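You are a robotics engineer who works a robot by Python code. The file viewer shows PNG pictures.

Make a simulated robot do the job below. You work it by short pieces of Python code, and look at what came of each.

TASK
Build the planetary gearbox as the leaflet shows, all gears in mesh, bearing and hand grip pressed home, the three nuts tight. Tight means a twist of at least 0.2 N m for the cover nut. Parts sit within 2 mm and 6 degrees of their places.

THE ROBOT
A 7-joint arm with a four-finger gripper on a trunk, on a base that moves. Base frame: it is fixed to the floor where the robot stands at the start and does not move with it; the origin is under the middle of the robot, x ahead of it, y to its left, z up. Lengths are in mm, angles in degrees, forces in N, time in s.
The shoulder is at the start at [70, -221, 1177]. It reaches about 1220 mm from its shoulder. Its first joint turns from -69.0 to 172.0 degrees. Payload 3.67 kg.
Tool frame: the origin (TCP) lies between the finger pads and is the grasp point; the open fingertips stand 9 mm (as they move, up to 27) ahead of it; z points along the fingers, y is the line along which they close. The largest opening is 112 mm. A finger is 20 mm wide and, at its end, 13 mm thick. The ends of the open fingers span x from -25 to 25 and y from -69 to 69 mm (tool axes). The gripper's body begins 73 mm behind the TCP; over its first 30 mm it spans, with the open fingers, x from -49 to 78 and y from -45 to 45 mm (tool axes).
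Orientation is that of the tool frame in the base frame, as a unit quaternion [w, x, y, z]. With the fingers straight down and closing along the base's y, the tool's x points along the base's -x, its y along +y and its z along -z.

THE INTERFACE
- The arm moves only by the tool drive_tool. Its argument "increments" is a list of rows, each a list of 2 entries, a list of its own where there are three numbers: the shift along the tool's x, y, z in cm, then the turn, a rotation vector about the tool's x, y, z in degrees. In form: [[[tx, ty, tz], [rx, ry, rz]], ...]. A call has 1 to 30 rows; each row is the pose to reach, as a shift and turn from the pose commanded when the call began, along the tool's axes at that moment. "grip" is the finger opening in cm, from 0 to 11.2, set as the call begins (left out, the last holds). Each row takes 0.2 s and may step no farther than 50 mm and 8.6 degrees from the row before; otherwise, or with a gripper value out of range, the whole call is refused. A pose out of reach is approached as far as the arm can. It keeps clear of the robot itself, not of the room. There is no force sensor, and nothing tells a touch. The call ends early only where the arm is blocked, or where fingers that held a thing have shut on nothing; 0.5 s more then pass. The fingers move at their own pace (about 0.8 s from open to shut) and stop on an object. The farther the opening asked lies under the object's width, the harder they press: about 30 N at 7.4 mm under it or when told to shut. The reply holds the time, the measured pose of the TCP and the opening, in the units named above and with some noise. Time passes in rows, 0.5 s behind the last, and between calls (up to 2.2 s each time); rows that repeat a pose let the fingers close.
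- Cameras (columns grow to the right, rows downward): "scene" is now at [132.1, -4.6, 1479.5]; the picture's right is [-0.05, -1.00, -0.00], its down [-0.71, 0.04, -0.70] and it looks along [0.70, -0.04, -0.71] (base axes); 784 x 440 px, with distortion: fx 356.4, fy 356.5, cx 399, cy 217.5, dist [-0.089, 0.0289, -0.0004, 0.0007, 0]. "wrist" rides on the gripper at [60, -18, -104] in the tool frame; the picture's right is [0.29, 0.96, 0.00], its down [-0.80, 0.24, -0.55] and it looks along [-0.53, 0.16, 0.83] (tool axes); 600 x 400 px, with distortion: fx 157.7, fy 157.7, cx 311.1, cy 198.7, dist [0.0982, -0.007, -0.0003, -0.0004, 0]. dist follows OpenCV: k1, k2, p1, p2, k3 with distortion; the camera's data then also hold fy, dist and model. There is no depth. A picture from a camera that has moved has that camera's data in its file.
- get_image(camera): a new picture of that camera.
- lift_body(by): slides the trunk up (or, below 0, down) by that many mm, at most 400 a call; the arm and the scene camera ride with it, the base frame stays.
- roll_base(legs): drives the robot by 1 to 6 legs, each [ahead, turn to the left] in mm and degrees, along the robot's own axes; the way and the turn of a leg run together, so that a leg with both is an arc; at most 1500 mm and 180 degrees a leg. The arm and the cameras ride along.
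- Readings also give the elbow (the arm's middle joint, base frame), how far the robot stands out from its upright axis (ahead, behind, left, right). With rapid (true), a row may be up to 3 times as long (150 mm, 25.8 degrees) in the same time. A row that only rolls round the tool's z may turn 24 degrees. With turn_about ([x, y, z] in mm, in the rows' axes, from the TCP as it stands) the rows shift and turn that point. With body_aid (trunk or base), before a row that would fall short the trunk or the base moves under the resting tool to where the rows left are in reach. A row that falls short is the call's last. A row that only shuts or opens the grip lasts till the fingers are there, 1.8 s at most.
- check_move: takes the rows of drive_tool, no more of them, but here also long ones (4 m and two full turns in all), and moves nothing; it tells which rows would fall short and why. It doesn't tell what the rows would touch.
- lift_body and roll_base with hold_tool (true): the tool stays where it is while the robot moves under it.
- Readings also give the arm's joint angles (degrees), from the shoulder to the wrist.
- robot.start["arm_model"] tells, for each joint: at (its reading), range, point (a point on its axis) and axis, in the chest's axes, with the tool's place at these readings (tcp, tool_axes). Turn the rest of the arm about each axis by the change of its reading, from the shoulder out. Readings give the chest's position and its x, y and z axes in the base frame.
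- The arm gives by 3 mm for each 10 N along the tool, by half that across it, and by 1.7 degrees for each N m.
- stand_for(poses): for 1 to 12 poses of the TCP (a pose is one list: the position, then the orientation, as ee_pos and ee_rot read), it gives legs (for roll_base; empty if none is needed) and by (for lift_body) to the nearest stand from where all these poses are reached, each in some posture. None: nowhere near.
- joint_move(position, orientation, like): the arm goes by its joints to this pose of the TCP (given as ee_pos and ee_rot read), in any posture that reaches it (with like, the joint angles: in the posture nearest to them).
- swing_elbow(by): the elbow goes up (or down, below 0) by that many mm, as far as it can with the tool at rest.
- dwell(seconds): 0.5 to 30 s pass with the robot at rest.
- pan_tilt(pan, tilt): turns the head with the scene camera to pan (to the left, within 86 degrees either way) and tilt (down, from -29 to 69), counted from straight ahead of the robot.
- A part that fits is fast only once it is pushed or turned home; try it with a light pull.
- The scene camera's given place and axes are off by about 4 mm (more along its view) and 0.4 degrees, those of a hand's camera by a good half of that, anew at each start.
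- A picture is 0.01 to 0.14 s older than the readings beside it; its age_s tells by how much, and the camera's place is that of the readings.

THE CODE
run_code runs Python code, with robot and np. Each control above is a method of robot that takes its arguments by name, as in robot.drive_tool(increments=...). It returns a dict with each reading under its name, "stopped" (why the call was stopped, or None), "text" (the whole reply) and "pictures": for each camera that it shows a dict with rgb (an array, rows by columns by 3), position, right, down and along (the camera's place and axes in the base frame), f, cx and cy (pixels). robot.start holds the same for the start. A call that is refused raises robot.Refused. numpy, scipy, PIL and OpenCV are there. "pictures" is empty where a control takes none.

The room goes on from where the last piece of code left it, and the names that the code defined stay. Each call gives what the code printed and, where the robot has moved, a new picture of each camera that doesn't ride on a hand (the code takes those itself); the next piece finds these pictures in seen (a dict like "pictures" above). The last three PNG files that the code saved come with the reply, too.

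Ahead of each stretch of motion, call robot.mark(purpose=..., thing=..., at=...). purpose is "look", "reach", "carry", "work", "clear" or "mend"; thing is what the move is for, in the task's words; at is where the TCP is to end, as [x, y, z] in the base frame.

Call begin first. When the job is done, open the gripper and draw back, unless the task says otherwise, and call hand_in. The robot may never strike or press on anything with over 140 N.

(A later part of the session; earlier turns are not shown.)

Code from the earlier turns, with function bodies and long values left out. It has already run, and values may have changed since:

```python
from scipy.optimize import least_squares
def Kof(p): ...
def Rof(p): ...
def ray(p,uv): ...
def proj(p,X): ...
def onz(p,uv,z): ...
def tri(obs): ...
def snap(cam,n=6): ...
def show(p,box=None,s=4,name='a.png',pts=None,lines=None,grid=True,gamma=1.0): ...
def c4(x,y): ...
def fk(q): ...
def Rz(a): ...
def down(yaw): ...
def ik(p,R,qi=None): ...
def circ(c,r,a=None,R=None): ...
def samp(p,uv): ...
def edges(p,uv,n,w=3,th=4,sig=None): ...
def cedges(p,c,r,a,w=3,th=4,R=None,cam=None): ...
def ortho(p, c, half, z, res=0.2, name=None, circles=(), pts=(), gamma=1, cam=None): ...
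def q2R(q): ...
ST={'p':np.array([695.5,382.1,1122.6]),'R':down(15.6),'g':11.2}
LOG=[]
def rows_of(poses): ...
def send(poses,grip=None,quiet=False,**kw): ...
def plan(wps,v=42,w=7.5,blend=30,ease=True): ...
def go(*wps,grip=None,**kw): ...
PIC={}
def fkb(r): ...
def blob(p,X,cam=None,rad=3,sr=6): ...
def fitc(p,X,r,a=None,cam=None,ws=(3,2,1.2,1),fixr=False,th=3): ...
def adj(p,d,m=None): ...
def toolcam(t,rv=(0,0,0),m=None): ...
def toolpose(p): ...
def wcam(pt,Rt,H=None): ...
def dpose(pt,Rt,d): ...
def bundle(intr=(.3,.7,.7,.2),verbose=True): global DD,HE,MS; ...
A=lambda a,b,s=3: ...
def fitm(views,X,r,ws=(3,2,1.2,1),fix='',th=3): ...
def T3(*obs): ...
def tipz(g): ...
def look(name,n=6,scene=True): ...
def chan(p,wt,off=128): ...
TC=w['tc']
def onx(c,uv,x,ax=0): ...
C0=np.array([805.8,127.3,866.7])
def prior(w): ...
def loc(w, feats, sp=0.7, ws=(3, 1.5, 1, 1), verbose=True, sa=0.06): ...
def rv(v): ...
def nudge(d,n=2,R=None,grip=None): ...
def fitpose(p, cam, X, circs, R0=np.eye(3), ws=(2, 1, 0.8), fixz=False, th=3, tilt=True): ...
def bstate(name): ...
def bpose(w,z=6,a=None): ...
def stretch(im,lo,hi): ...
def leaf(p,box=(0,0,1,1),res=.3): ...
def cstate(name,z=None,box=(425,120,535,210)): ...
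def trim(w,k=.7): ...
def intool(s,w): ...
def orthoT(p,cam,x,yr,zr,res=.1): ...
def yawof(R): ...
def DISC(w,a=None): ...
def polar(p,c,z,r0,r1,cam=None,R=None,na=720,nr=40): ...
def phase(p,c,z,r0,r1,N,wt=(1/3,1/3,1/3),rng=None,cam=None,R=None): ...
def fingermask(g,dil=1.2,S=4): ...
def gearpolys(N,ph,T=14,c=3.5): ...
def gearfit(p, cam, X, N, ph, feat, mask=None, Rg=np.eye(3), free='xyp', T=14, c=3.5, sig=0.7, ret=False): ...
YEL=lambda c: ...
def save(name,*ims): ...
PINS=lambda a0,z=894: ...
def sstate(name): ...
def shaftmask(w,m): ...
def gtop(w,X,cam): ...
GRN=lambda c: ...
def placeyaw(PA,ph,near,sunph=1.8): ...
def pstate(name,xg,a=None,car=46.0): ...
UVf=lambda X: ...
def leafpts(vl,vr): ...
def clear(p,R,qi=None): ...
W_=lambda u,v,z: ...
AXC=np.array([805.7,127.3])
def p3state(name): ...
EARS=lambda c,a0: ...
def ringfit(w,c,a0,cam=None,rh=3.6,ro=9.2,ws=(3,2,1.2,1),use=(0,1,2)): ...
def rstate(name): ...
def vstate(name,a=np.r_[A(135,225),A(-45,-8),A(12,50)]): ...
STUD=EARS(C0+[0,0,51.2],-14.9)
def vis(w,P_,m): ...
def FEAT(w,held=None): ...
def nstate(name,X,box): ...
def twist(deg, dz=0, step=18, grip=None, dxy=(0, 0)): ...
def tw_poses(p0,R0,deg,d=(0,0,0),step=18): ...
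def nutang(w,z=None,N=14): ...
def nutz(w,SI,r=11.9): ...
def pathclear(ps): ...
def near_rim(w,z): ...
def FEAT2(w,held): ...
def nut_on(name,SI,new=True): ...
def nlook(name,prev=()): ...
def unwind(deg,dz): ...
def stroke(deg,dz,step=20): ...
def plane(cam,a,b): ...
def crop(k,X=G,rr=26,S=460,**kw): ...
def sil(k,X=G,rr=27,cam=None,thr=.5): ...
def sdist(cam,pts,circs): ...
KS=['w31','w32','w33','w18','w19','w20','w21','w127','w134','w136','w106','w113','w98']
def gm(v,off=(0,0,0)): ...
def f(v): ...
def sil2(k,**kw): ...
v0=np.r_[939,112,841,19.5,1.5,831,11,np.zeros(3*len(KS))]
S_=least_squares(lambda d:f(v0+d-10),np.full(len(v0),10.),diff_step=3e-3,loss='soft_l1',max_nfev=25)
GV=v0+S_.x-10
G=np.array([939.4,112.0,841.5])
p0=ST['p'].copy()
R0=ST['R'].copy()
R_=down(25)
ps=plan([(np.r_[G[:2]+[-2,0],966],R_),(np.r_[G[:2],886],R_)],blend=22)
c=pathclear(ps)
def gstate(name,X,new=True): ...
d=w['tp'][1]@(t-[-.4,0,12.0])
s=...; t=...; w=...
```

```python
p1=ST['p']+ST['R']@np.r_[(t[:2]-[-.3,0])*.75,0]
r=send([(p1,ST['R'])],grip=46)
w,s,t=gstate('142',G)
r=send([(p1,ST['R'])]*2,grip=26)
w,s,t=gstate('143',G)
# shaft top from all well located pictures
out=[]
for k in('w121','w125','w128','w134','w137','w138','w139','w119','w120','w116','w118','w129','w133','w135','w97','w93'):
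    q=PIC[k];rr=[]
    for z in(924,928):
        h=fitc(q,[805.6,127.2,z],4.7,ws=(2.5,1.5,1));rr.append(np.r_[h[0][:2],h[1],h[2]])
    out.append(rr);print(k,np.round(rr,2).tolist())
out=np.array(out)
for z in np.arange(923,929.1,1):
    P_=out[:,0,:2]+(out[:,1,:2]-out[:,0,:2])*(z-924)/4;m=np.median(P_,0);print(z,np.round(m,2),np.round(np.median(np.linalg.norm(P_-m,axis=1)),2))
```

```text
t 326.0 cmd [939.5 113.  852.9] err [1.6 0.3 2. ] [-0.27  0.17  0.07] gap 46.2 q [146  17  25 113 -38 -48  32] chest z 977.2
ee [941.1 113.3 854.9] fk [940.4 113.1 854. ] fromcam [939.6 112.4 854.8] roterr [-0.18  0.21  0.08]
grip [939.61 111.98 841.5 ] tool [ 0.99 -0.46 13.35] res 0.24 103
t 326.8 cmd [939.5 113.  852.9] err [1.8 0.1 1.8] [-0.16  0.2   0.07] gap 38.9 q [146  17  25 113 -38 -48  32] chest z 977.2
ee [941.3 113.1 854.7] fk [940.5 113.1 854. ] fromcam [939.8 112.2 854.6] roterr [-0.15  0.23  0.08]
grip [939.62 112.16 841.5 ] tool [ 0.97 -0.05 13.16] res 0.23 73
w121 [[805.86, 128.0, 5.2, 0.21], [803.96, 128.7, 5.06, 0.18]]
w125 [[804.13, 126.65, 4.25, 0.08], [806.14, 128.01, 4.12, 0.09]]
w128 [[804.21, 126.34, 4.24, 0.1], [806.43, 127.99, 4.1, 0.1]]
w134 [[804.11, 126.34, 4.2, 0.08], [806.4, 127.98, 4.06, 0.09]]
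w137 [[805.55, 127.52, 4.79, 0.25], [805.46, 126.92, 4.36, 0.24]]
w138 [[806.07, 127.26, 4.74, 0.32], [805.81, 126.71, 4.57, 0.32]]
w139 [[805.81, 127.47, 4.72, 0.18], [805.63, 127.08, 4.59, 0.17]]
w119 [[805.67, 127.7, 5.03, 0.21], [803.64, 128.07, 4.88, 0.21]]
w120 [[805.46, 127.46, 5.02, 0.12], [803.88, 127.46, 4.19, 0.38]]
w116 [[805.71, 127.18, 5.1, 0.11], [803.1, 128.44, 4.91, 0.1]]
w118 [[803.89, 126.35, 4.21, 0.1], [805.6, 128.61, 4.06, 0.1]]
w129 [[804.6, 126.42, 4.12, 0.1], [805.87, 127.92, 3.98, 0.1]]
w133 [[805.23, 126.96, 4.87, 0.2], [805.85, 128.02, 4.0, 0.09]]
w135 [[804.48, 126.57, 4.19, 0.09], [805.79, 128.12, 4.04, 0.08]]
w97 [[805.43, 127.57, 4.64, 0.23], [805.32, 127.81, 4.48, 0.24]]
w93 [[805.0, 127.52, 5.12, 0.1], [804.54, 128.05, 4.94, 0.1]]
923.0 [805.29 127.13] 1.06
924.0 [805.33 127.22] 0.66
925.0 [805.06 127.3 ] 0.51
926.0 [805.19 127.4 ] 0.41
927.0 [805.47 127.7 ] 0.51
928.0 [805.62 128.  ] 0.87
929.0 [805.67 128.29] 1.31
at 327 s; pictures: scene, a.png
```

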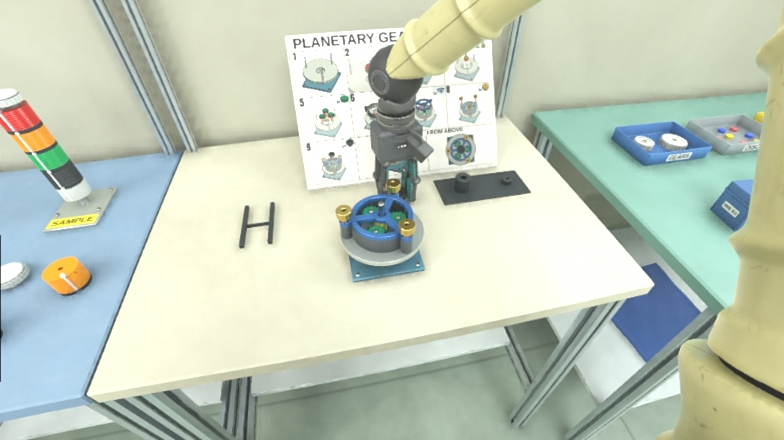

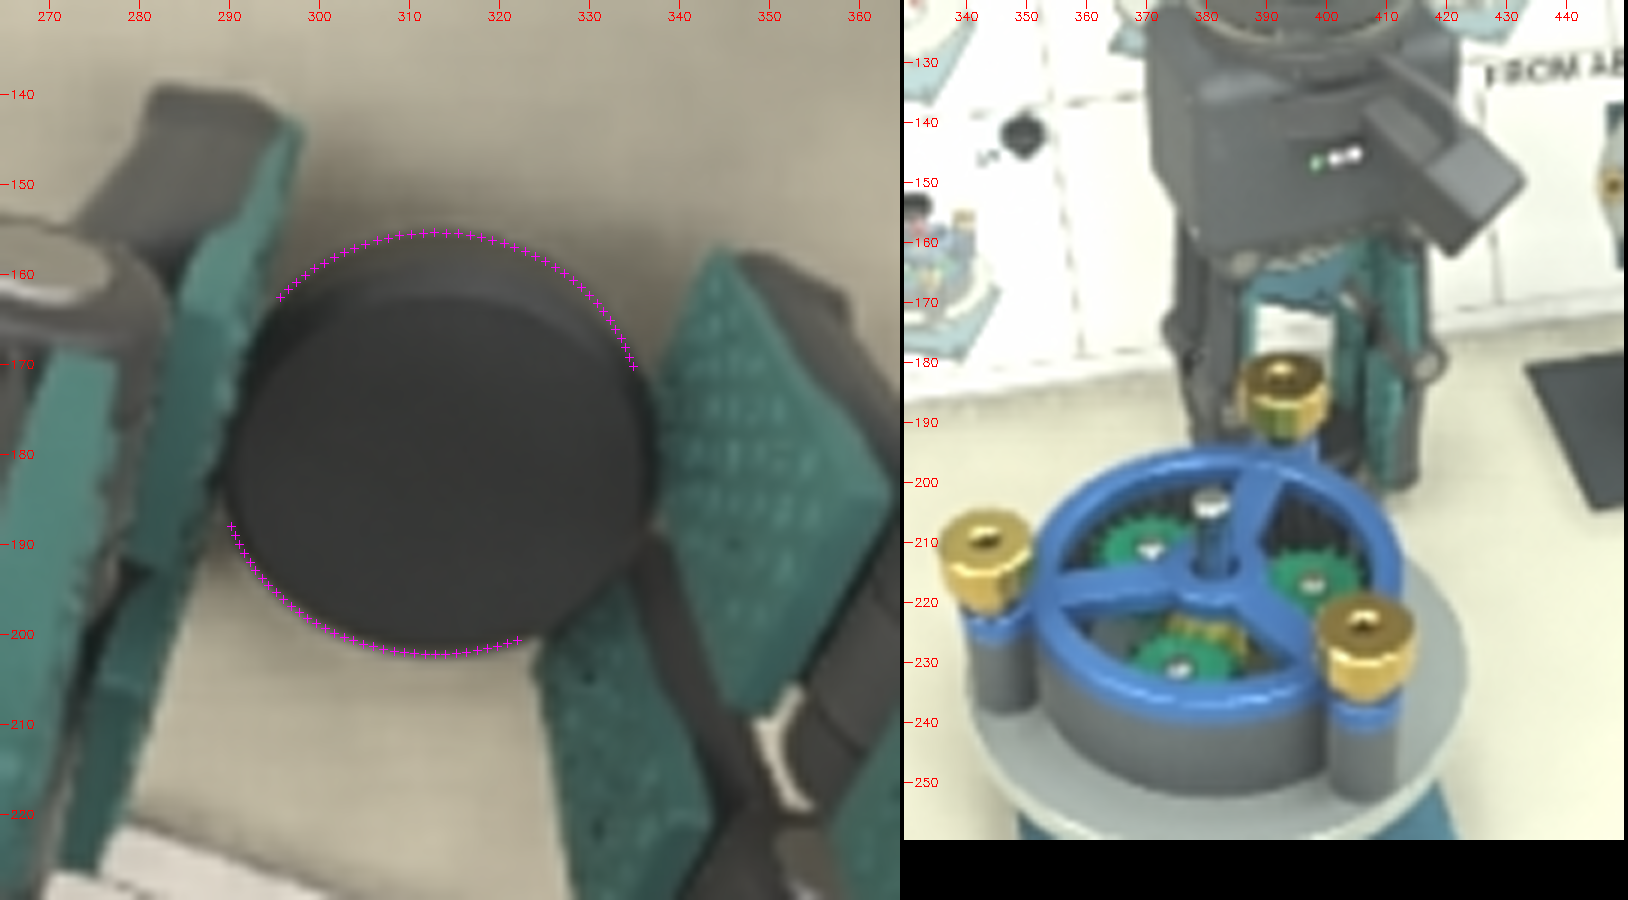

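```python
zg=13.2;SH=np.array([805.35,127.3,926.2]);GH=np.array([1.0,-.05,zg])
R_=down(15);p0=ST['p'].copy();T=SH+[0,0,6.5]-R_@(GH+[0,0,24])
ps=plan([(p0+[0,0,138],None),(np.r_[T[:2],992],R_),(T,R_)],blend=25,v=38)
print([np.round(p).tolist() for p,R in ps],pathclear(ps))
robot.mark(purpose='carry',thing='hand grip',at=[T[0],T[1],958])
r=send(ps)
def ghand(w,X,freez=False):
    m=fingermask(w['r']['finger_gap'],dil=2)>0;o=TC['position'];a=A(0,360);n=circ([0,0,0],1,a);X=np.array(X,float);wt={'cam':TC}
    for ww in(3,2,1.2,1):
        E=[]
        for dz,sg in((2.1,1),(10.3,-1)):
            c=X+[0,0,dz];P_=circ(c,19.85,a);ok=vis(wt,P_,m)&(sg*((o-P_)*n).sum(1)<0)
            if ok.sum()>1:E.append((dz,)+cedges(w,c,19.85,a[ok],ww,3,cam=TC))
        P3=(lambda v:np.array([X[0],v[1],v[0]])) if freez else (lambda v:np.array([v[0],v[1],X[2]]))
        S=least_squares(lambda v:np.concatenate([((proj(TC,circ(P3(v)+[0,0,dz],19.85,aa))-e)*nn).sum(1) for dz,aa,e,nn in E]),X[[2,1]] if freez else X[:2],loss='cauchy',f_scale=ww*.25);X=P3(S.x)
    return X,np.vstack([proj(TC,circ(X+[0,0,dz],19.85,aa[::2])) for dz,aa,e,nn in E])
def grip_on(name,freez=False,new=True):
    w,s=look(name) if new else (PIC['w'+name],PIC['s'+name]);F=FEAT2(w,[(20,GH[2],GH[2]+11)])
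    pt,Rt=loc(w,F);X,pp=ghand(w,GH,freez)
    e=pt+Rt@(X+[0,0,24])-SH;print('in hand',np.round(X,2),'cmd err',np.round(pt-ST['p'],2),'hub bottom vs shaft top',np.round(e,2),'top z',round(e[2]+SH[2]+24,2))
    save('a.png',show(w,(200,70,440,280),4.5,None,pts=np.vstack([pp]+[proj(w['cam'],circ(x[1],x[2],x[3])) for x in F])),show(s,(320,150,450,285),6,None))
    return w,s,e,X
w,s,e,X=grip_on('144')
```

```text
[[940.0, 113.0, 867.0], [940.0, 113.0, 895.0], [940.0, 113.0, 930.0], [940.0, 113.0, 965.0], [928.0, 114.0, 988.0], [896.0, 118.0, 991.0], [861.0, 122.0, 992.0], [826.0, 125.0, 992.0], [806.0, 128.0, 984.0], [806.0, 128.0, 970.0]] {'body': 73.8, 'fing': 39.3, 'neck': 117.9, 'fore': 152.2}
t 329.3 cmd [806.3 127.6 969.9] err [-2.4 -2.   1.6] [-0.24  0.08 -0.3 ] gap 38.9 q [164  16  30 124 -28 -54  45] chest z 978.1
ee [803.9 125.6 971.5] fk [805.4 126.  971.8] fromcam [805.4 126.1 971.1] roterr [-0.21  0.09 -0.26]
loc [805.15 126.18 970.71] d [ 0.52  0.34 -0.59 -0.01 -0.03 -0.01] res 0.16 133
in hand [ 1.08  0.28 13.2 ] cmd err [-1.15 -1.43  0.81] hub bottom vs shaft top [-1.35 -1.27  7.31] top z 957.51
at 329 s; pictures: scene, a.png
```

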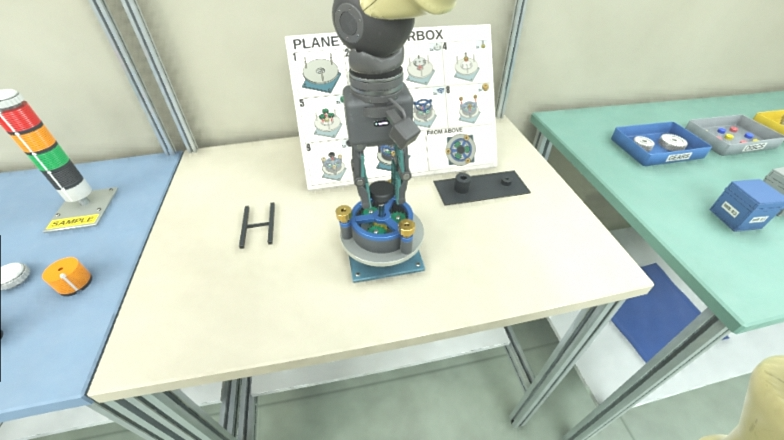

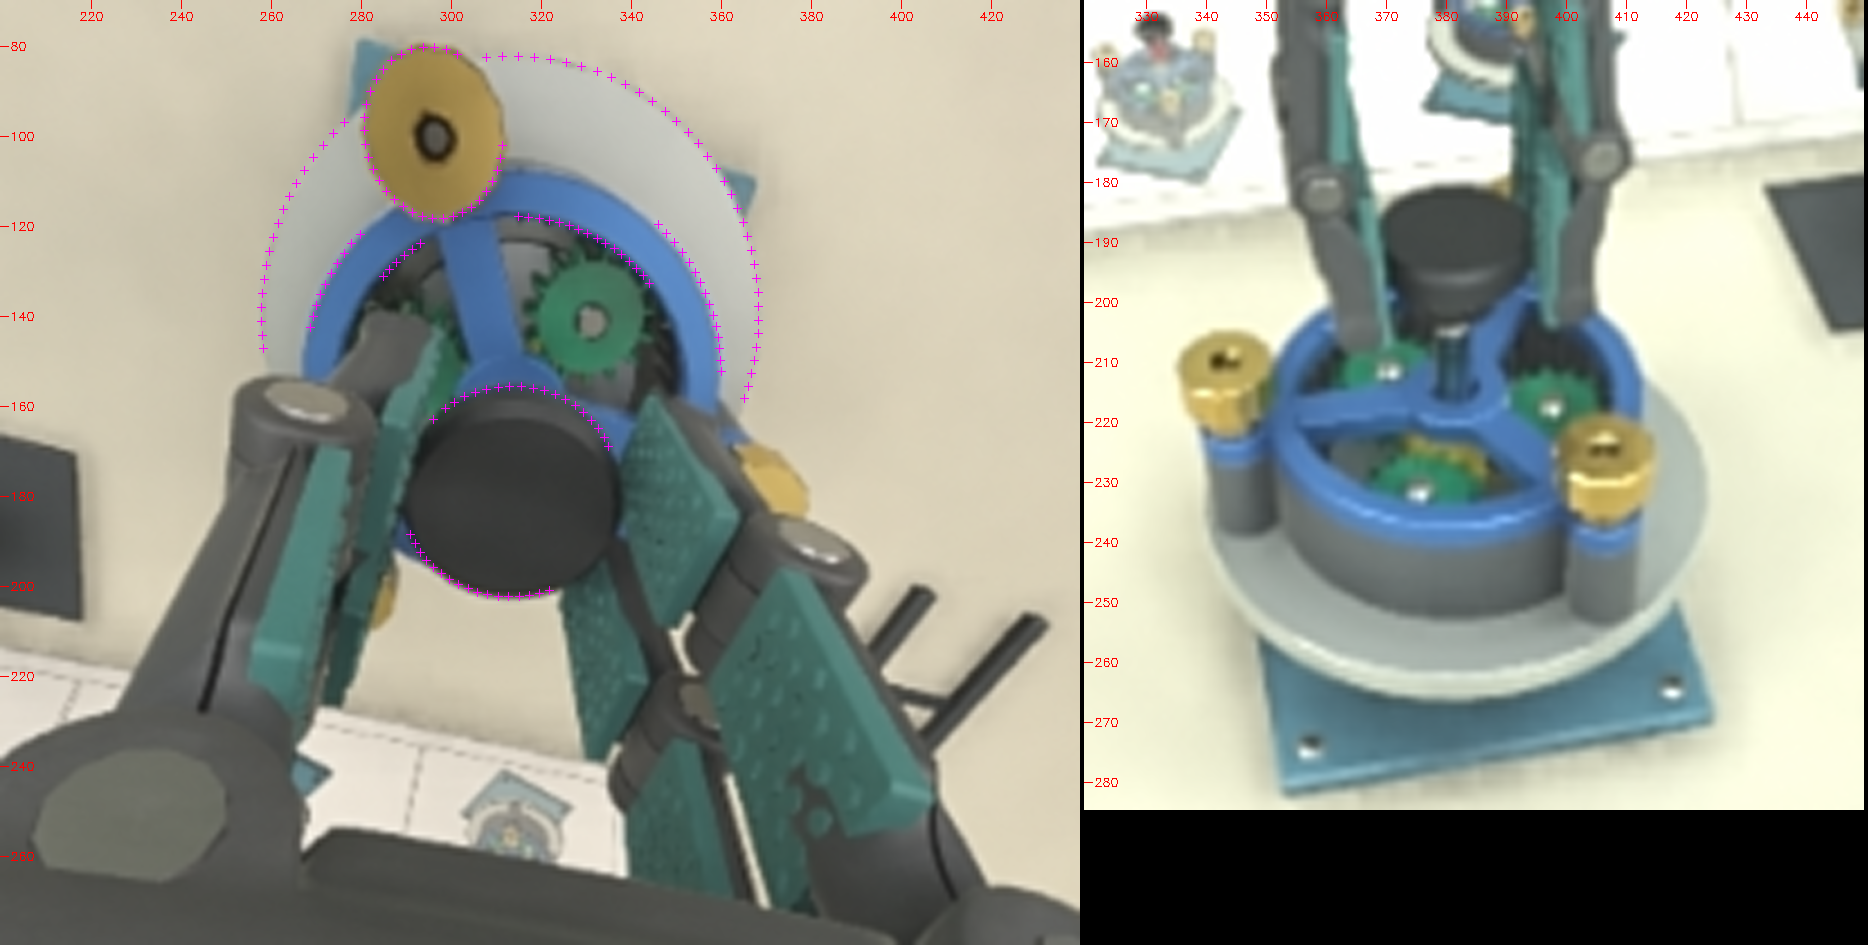

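```python
r=nudge([-e[0]*.7,-e[1]*.7,-(e[2]-3.2)],2)
w,s,e,X=grip_on('145')
if np.linalg.norm(e[:2])<1.0:
    r=nudge([-e[0]*.6,-e[1]*.6,-e[2]-4],3)
    w,s,e,X=grip_on('146')
```

```text
t 330.0 cmd [807.2 128.5 965.8] err [ 0.2 -0.6  0.4] [-0.24  0.08 -0.3 ] gap 38.9 q [164  16  30 124 -28 -53  45] chest z 978.1
ee [807.4 127.9 966.2] fk [807.3 127.4 967.2] fromcam [807.  126.9 966.2] roterr [-0.2   0.13 -0.28]
loc [806.53 127.06 965.85] d [-0.67 -0.31 -0.33 -0.02 -0.02 -0.01] res 0.18 140
in hand [ 1.01  0.02 13.2 ] cmd err [-0.71 -1.43  0.06] hub bottom vs shaft top [ 0.13 -0.61  2.46] top z 952.66
t 330.8 cmd [807.2 128.9 959.3] err [-0.5 -1.4  1.3] [-0.24  0.08 -0.3 ] gap 38.9 q [163  16  30 124 -28 -52  45] chest z 978.1
ee [806.7 127.5 960.6] fk [807.1 126.9 961. ] fromcam [806.4 127.1 960.6] roterr [-0.23  0.08 -0.26]
loc [806.58 127.33 960.3 ] d [ 0.04  0.01 -0.3  -0.01 -0.03 -0.01] res 0.18 133
in hand [ 1.17  0.28 13.2 ] cmd err [-0.59 -1.54  0.96] hub bottom vs shaft top [-0.01 -0.16 -3.1 ] top z 947.1
at 331 s; pictures: scene, a.png
```

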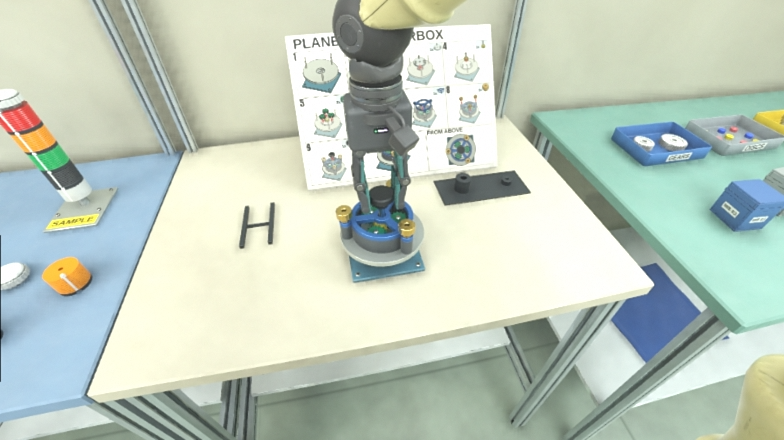

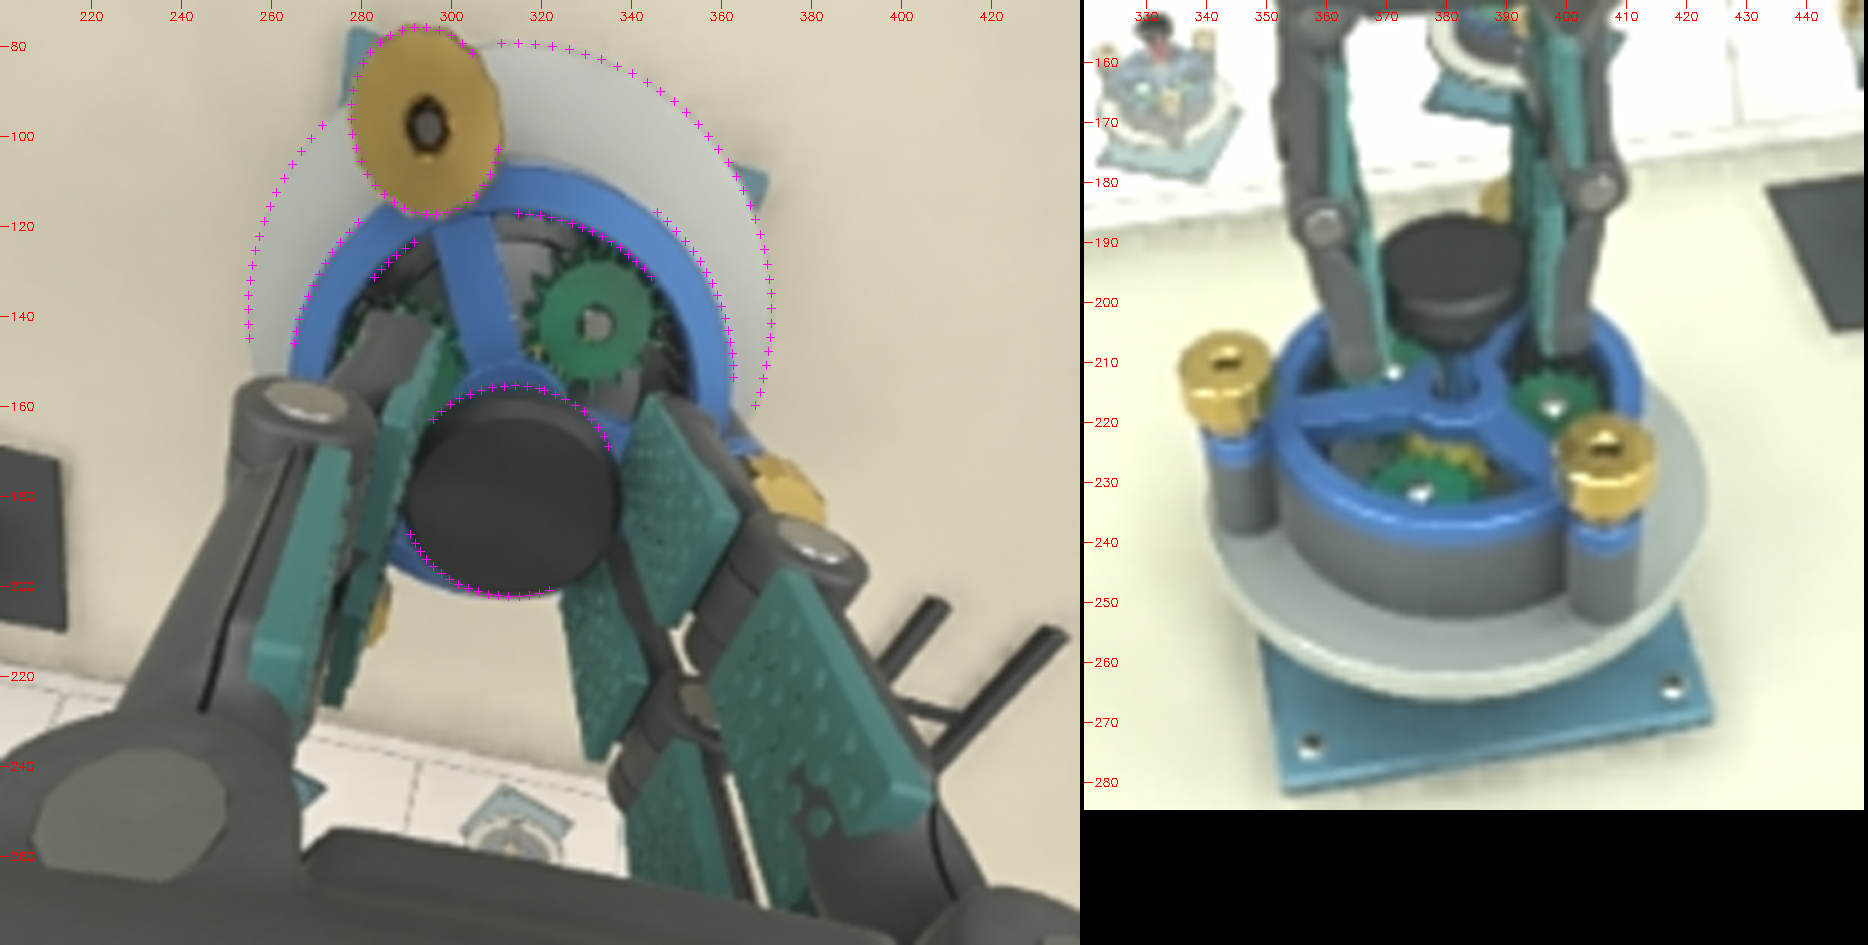

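```python
GH=np.array([1.1,0.2,13.2])
robot.mark(purpose='work',thing='hand grip',at=[806.6,127.6,948])
r=nudge([0,0,-7],3)
w,s,e,X=grip_on('147',True)
r=nudge([0,0,-6],3)
w,s,e,X=grip_on('148',True)
```

```text
t 331.7 cmd [807.2 128.9 952.3] err [-0.6 -1.4  1.6] [-0.23 -0.03 -0.3 ] gap 38.9 q [163  15  29 124 -28 -51  45] chest z 978.1
ee [806.6 127.5 953.9] fk [807.2 127.8 954.3] fromcam [806.7 127.3 952.4] roterr [-0.19  0.01 -0.26]
loc [807.12 127.24 953.09] d [ 0.47 -0.17 -0.05 -0.01 -0.02 -0.  ] res 0.18 132
in hand [ 1.1   0.26 13.18] cmd err [-0.05 -1.63  0.75] hub bottom vs shaft top [  0.65  -0.22 -10.29] top z 939.91
t 332.5 cmd [807.2 128.9 946.3] err [-1.5 -1.6  4.3] [-0.23 -0.03 -0.18] gap 38.9 q [163  15  29 124 -28 -51  45] chest z 978.3
ee [805.7 127.3 950.6] fk [807.3 127.  951.8] fromcam [807.2 126.6 951.8] roterr [-0.25  0.01 -0.22]
loc [806.71 127.18 950.36] d [ 0.26  0.22 -0.82  0.   -0.02 -0.01] res 0.18 136
in hand [ 1.1   0.17 12.97] cmd err [-0.46 -1.68  4.02] hub bottom vs shaft top [  0.26  -0.39 -12.81] top z 937.39
at 333 s; pictures: scene, a.png
```

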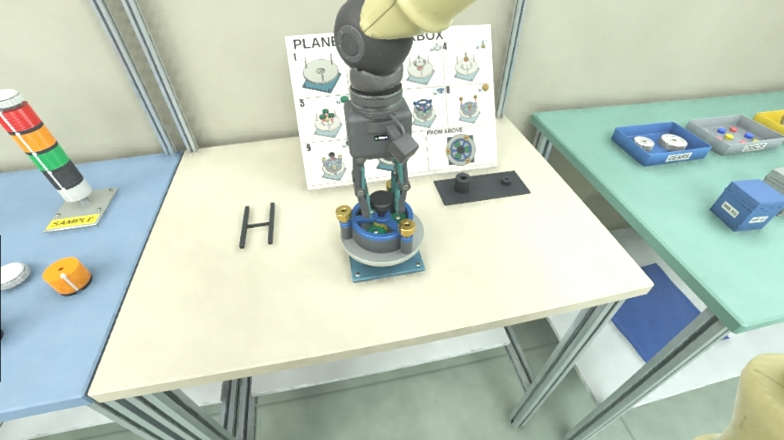

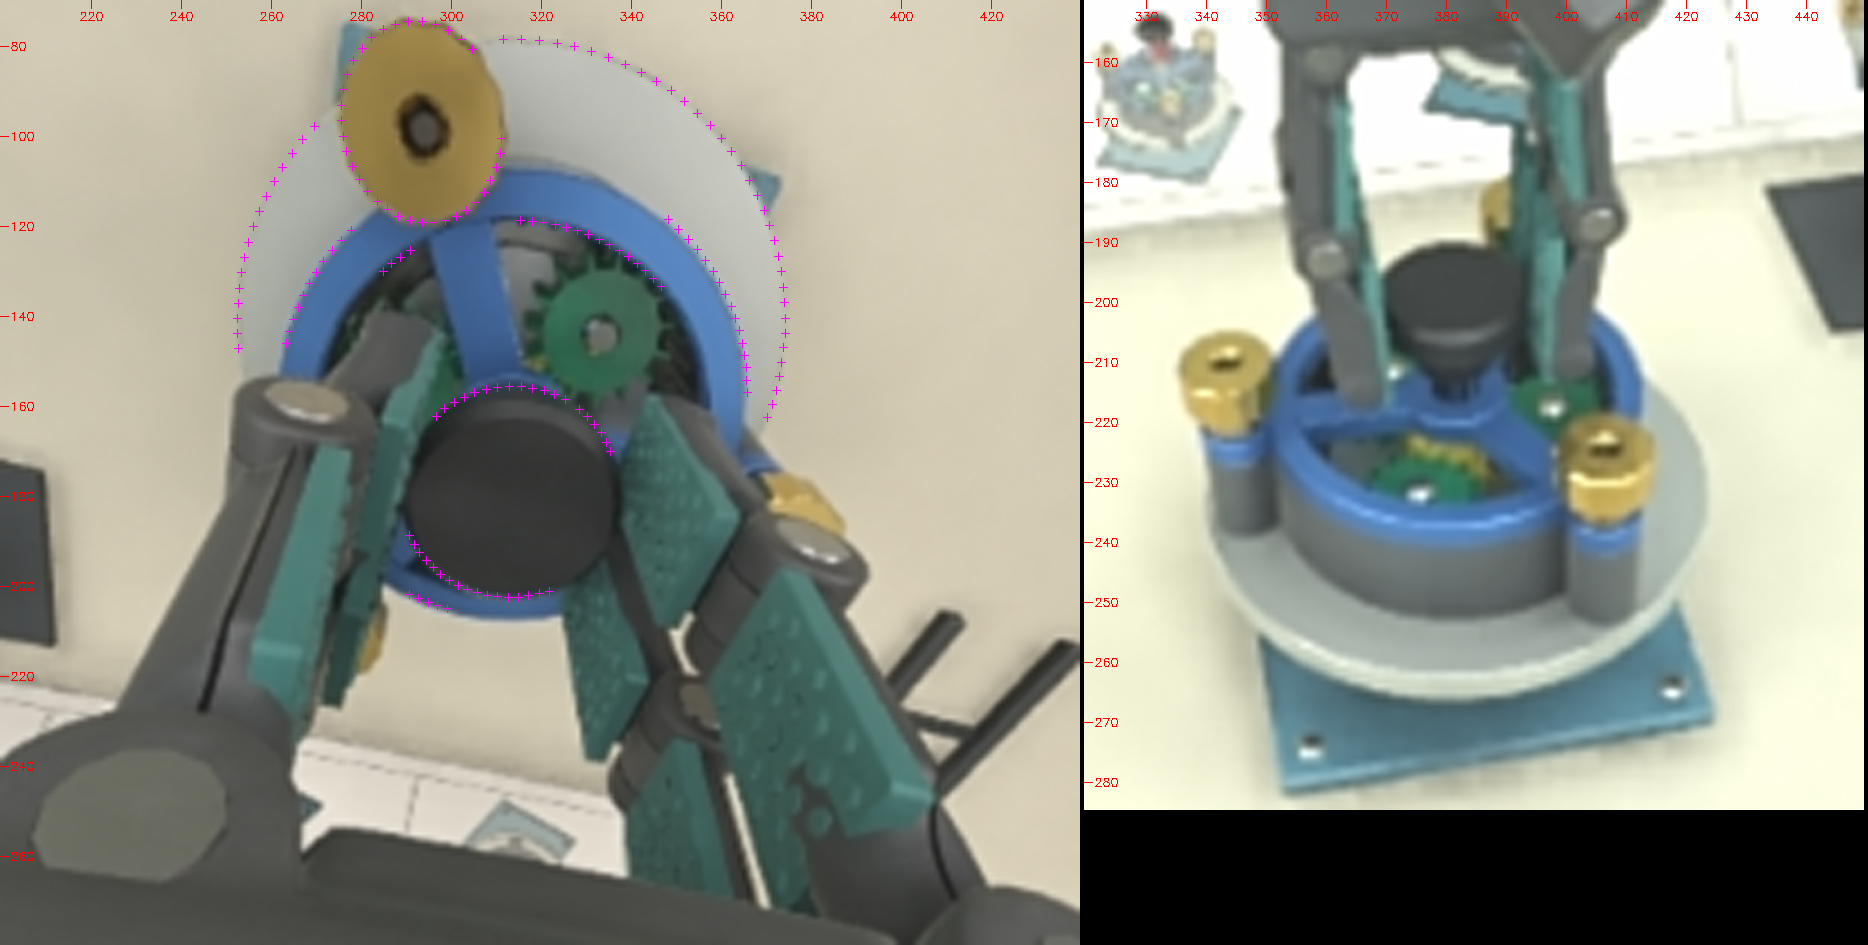

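```python
for k in('149','150'):
    r=nudge([0,0,-6],3)
    w,s,e,X=grip_on(k,True);GH[2]=X[2]
```

```text
t 333.3 cmd [807.2 128.9 940.3] err [-0.9 -1.   9.5] [-0.58  0.04 -0.18] gap 38.9 q [162  15  29 124 -28 -51  45] chest z 977.4
ee [806.3 127.9 949.8] fk [805.6 129.6 950.3] fromcam [807.6 127.1 949.8] roterr [-0.6  -0.02 -0.3 ]
loc [806.69 127.62 949.9 ] d [-0.26  0.11  0.12  0.   -0.01 -0.  ] res 0.18 138
in hand [ 1.1   0.11 12.96] cmd err [-0.48 -1.24  9.57] hub bottom vs shaft top [  0.26  -0.24 -13.25] top z 936.95
t 334.3 cmd [807.2 128.9 934.3] err [-0.6 -0.8 14.8] [-0.36  0.07 -0.18] gap 38.9 q [162  15  29 124 -28 -51  45] chest z 977.2
ee [806.6 128.1 949.1] fk [806.2 129.4 948.6] fromcam [805.9 127.5 948.6] roterr [-0.27 -0.04 -0.21]
loc [806.58 127.73 948.33] d [ 0.33 -0.07 -0.51 -0.01 -0.02 -0.01] res 0.23 136
in hand [ 1.1   0.17 11.41] cmd err [-0.59 -1.13 14.  ] hub bottom vs shaft top [  0.16   0.14 -13.28] top z 936.92
at 334 s; pictures: scene, a.png
```

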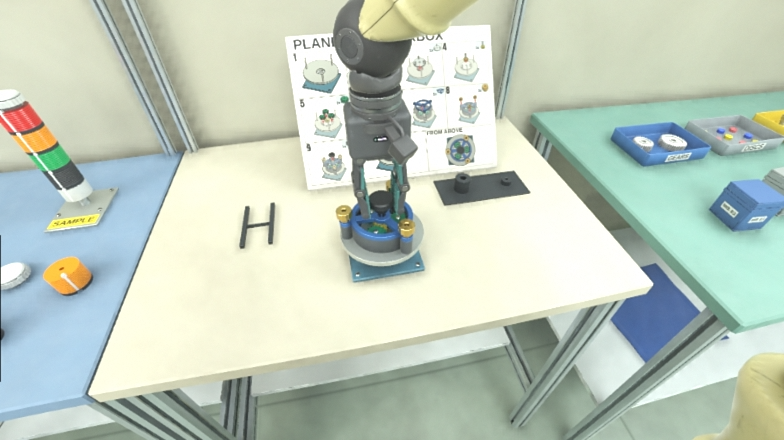

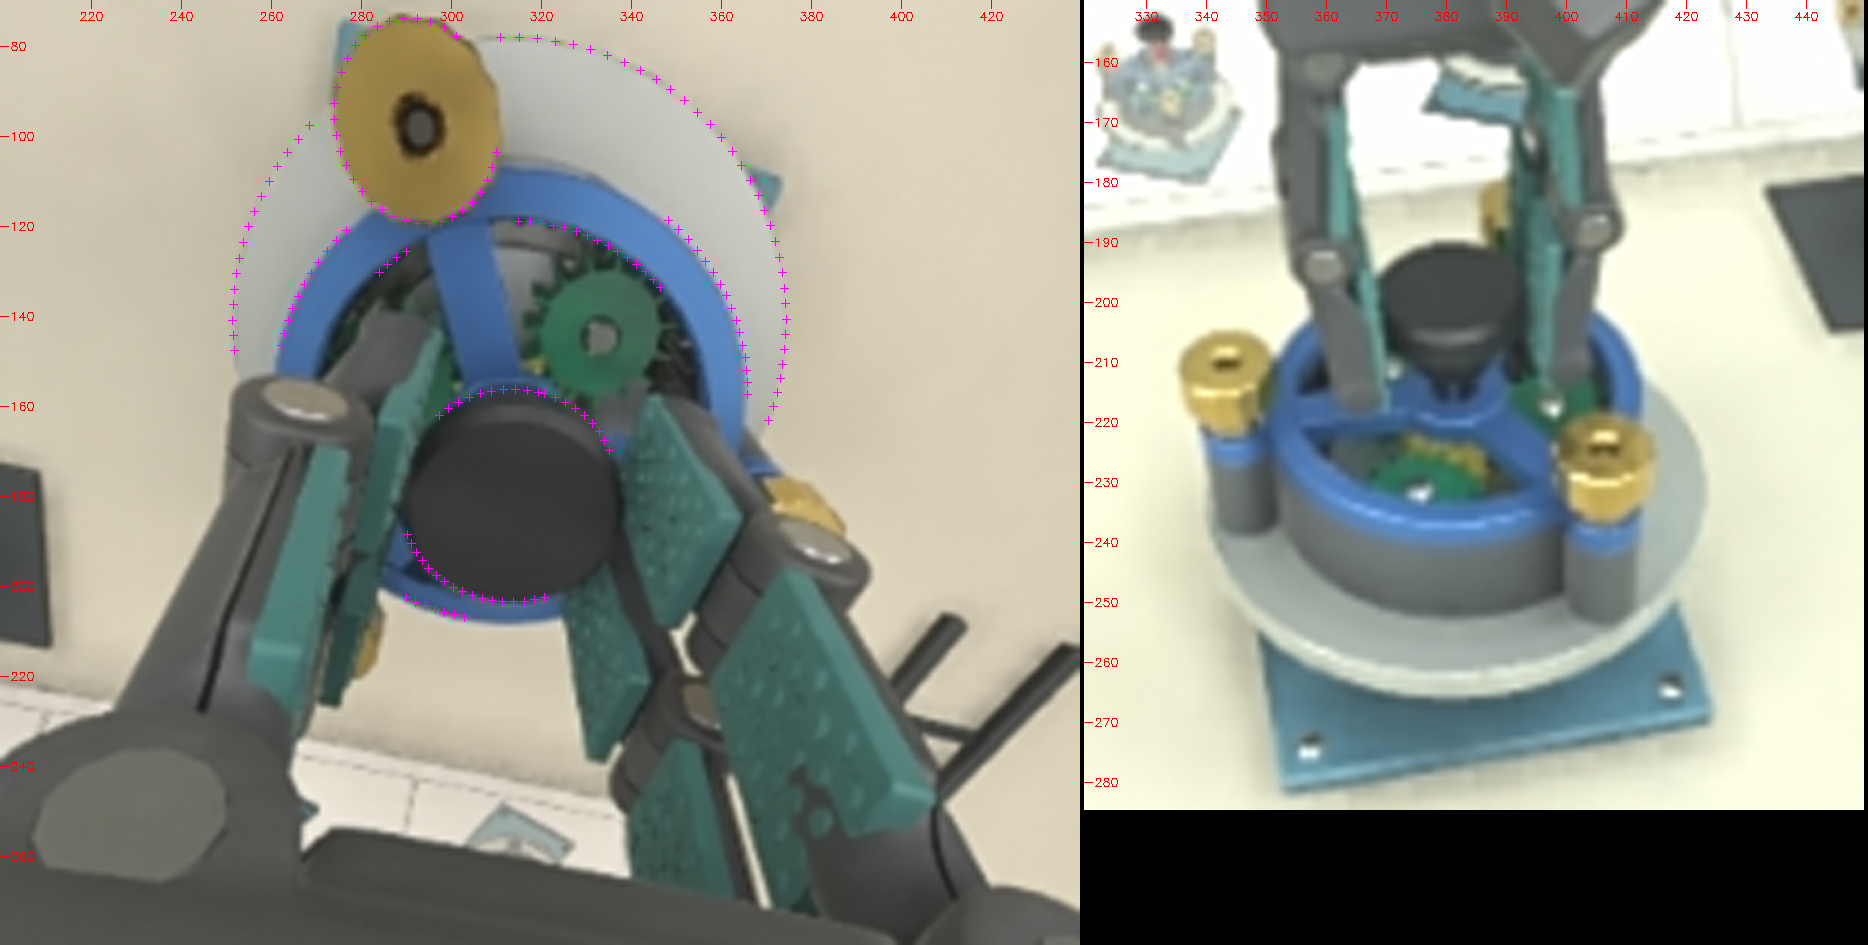

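```python
for l in LOG[:34]: print(l[0],np.round(l[1],1),np.round(l[3][2],1),l[5])
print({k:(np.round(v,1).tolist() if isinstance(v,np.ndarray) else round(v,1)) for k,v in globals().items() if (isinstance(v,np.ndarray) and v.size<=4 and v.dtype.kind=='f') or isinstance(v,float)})
print([k for k in PIC if k[0]=='s'][:70])
save('a.png',*[show(PIC[k],(335,170,430,270),5,None) for k in('s30','s36','s58','s70') if k in PIC])
```

```text
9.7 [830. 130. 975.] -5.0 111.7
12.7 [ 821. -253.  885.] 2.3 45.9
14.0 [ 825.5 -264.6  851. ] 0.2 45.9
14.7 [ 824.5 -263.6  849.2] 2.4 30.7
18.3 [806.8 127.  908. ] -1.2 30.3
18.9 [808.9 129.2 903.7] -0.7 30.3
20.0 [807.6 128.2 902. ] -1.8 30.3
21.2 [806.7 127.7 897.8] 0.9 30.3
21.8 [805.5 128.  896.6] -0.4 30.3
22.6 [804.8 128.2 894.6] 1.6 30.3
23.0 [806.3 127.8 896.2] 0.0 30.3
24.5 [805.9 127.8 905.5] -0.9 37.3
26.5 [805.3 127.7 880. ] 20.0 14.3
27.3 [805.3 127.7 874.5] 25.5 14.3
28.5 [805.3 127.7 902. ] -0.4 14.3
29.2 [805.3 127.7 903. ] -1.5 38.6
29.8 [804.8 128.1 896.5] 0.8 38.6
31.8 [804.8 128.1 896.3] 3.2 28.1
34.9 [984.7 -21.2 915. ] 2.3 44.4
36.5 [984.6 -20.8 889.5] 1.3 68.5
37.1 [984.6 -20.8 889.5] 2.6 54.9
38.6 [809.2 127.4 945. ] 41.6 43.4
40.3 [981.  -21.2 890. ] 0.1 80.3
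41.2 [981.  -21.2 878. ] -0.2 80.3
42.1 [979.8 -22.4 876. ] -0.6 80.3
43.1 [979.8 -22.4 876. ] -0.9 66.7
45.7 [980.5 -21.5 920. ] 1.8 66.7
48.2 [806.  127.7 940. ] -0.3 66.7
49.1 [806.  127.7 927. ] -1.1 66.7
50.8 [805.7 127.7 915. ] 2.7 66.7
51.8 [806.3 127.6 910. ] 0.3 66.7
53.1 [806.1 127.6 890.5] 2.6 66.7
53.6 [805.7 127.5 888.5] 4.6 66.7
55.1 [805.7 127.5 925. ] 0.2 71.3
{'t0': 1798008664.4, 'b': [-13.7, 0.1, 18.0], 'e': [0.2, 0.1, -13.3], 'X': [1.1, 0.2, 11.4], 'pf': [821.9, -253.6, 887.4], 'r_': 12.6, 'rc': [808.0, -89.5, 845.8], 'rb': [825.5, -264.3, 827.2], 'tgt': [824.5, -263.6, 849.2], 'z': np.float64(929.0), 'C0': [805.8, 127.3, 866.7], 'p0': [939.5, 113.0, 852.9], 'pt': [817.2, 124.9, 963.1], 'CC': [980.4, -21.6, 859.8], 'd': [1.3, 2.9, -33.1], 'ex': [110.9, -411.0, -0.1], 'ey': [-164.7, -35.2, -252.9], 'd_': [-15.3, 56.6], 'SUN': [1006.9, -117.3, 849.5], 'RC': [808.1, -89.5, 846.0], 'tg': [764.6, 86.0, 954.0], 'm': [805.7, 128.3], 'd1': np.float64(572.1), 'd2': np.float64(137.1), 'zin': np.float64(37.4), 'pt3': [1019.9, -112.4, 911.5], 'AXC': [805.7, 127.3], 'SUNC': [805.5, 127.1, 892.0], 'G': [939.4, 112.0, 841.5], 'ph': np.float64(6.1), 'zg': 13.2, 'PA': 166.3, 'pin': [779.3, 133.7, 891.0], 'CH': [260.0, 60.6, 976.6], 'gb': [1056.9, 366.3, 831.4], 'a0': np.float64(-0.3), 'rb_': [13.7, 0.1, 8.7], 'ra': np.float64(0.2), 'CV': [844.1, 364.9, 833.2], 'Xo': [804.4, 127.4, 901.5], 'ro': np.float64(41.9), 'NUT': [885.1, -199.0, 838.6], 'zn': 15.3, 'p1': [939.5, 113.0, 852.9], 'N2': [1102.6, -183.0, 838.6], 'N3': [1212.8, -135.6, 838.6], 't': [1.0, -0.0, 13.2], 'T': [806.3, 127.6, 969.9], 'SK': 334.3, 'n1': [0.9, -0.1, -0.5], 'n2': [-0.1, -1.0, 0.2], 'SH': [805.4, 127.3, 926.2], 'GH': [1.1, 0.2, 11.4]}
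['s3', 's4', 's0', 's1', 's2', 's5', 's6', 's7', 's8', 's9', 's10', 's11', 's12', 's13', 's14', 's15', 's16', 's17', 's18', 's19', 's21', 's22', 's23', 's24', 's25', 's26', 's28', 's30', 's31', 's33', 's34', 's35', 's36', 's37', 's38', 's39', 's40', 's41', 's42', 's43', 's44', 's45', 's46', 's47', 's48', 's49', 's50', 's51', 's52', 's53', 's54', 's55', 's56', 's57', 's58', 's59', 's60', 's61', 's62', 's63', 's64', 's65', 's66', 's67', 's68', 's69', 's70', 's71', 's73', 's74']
at 334 s; pictures: a.png
```

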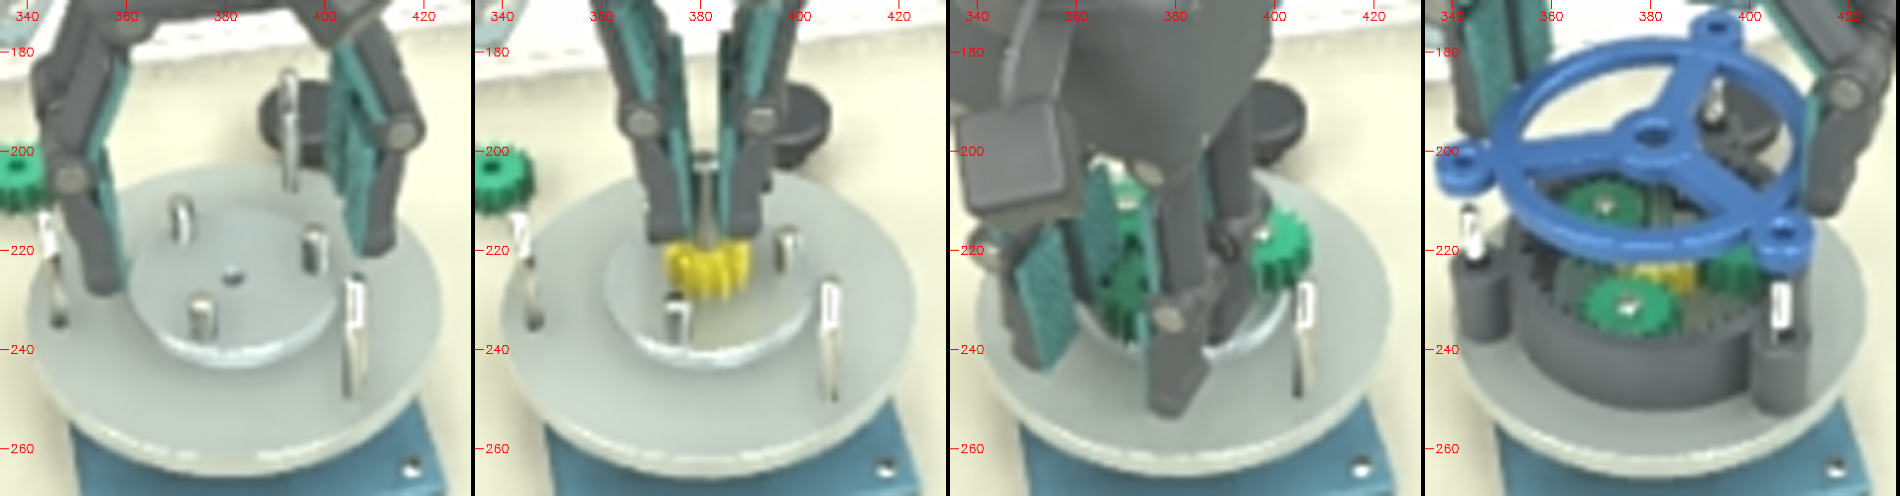

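```python
robot.mark(purpose='work',thing='hand grip',at=[806.6,127.6,953])
r=nudge([-.2,-.5,15],3)
w,s,e,X=grip_on('151',True);GH[2]=X[2]
r=nudge([0,0,5.5],3)
w,s,e,X=grip_on('152',True);GH[2]=X[2]
def scrop(k,X=np.array([805.5,127.2,905]),h=24,S=13):
    s=PIC[k];c=proj(s['cam'],X[None])[0];return show(s,(357,187,405,240),S,None,gamma=.8)
save('b.png',*[scrop('s'+k) for k in('150','151','152')])
save('c.png',*[show(PIC['w'+k],(295,125,345,170),12,None,gamma=.8) for k in('150','151','152')])
```

```text
t 335.3 cmd [807.  128.4 949.3] err [ 0.2 -0.3  0.8] [-0.36  0.07 -0.18] gap 38.9 q [162  15  30 124 -29 -51  45] chest z 976.1
ee [807.2 128.1 950.1] fk [807.7 127.9 950. ] fromcam [805.  127.6 949. ] roterr [-0.24  0.05 -0.15]
loc [806.49 127.81 949.33] d [ 0.4  -0.06 -0.23 -0.01 -0.02 -0.01] res 0.23 133
in hand [ 1.1   0.22 11.12] cmd err [-0.48 -0.56 -0.01] hub bottom vs shaft top [  0.01   0.28 -11.99] top z 938.21
t 335.9 cmd [807.  128.4 954.8] err [ 0.3 -0.6 -1. ] [-0.26  0.2  -0.18] gap 38.9 q [163  16  30 124 -28 -52  45] chest z 976.3
ee [807.3 127.8 953.8] fk [807.9 127.4 953.3] fromcam [807.5 128.4 953.9] roterr [-0.26  0.14 -0.23]
loc [806.82 127.78 953.19] d [-0.56 -0.32 -0.67 -0.01 -0.04 -0.02] res 0.18 136
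in hand [ 1.1   0.23 11.16] cmd err [-0.15 -0.59 -1.64] hub bottom vs shaft top [ 0.29  0.25 -8.17] top z 942.03
at 336 s; pictures: scene, a.png, b.png, c.png
```

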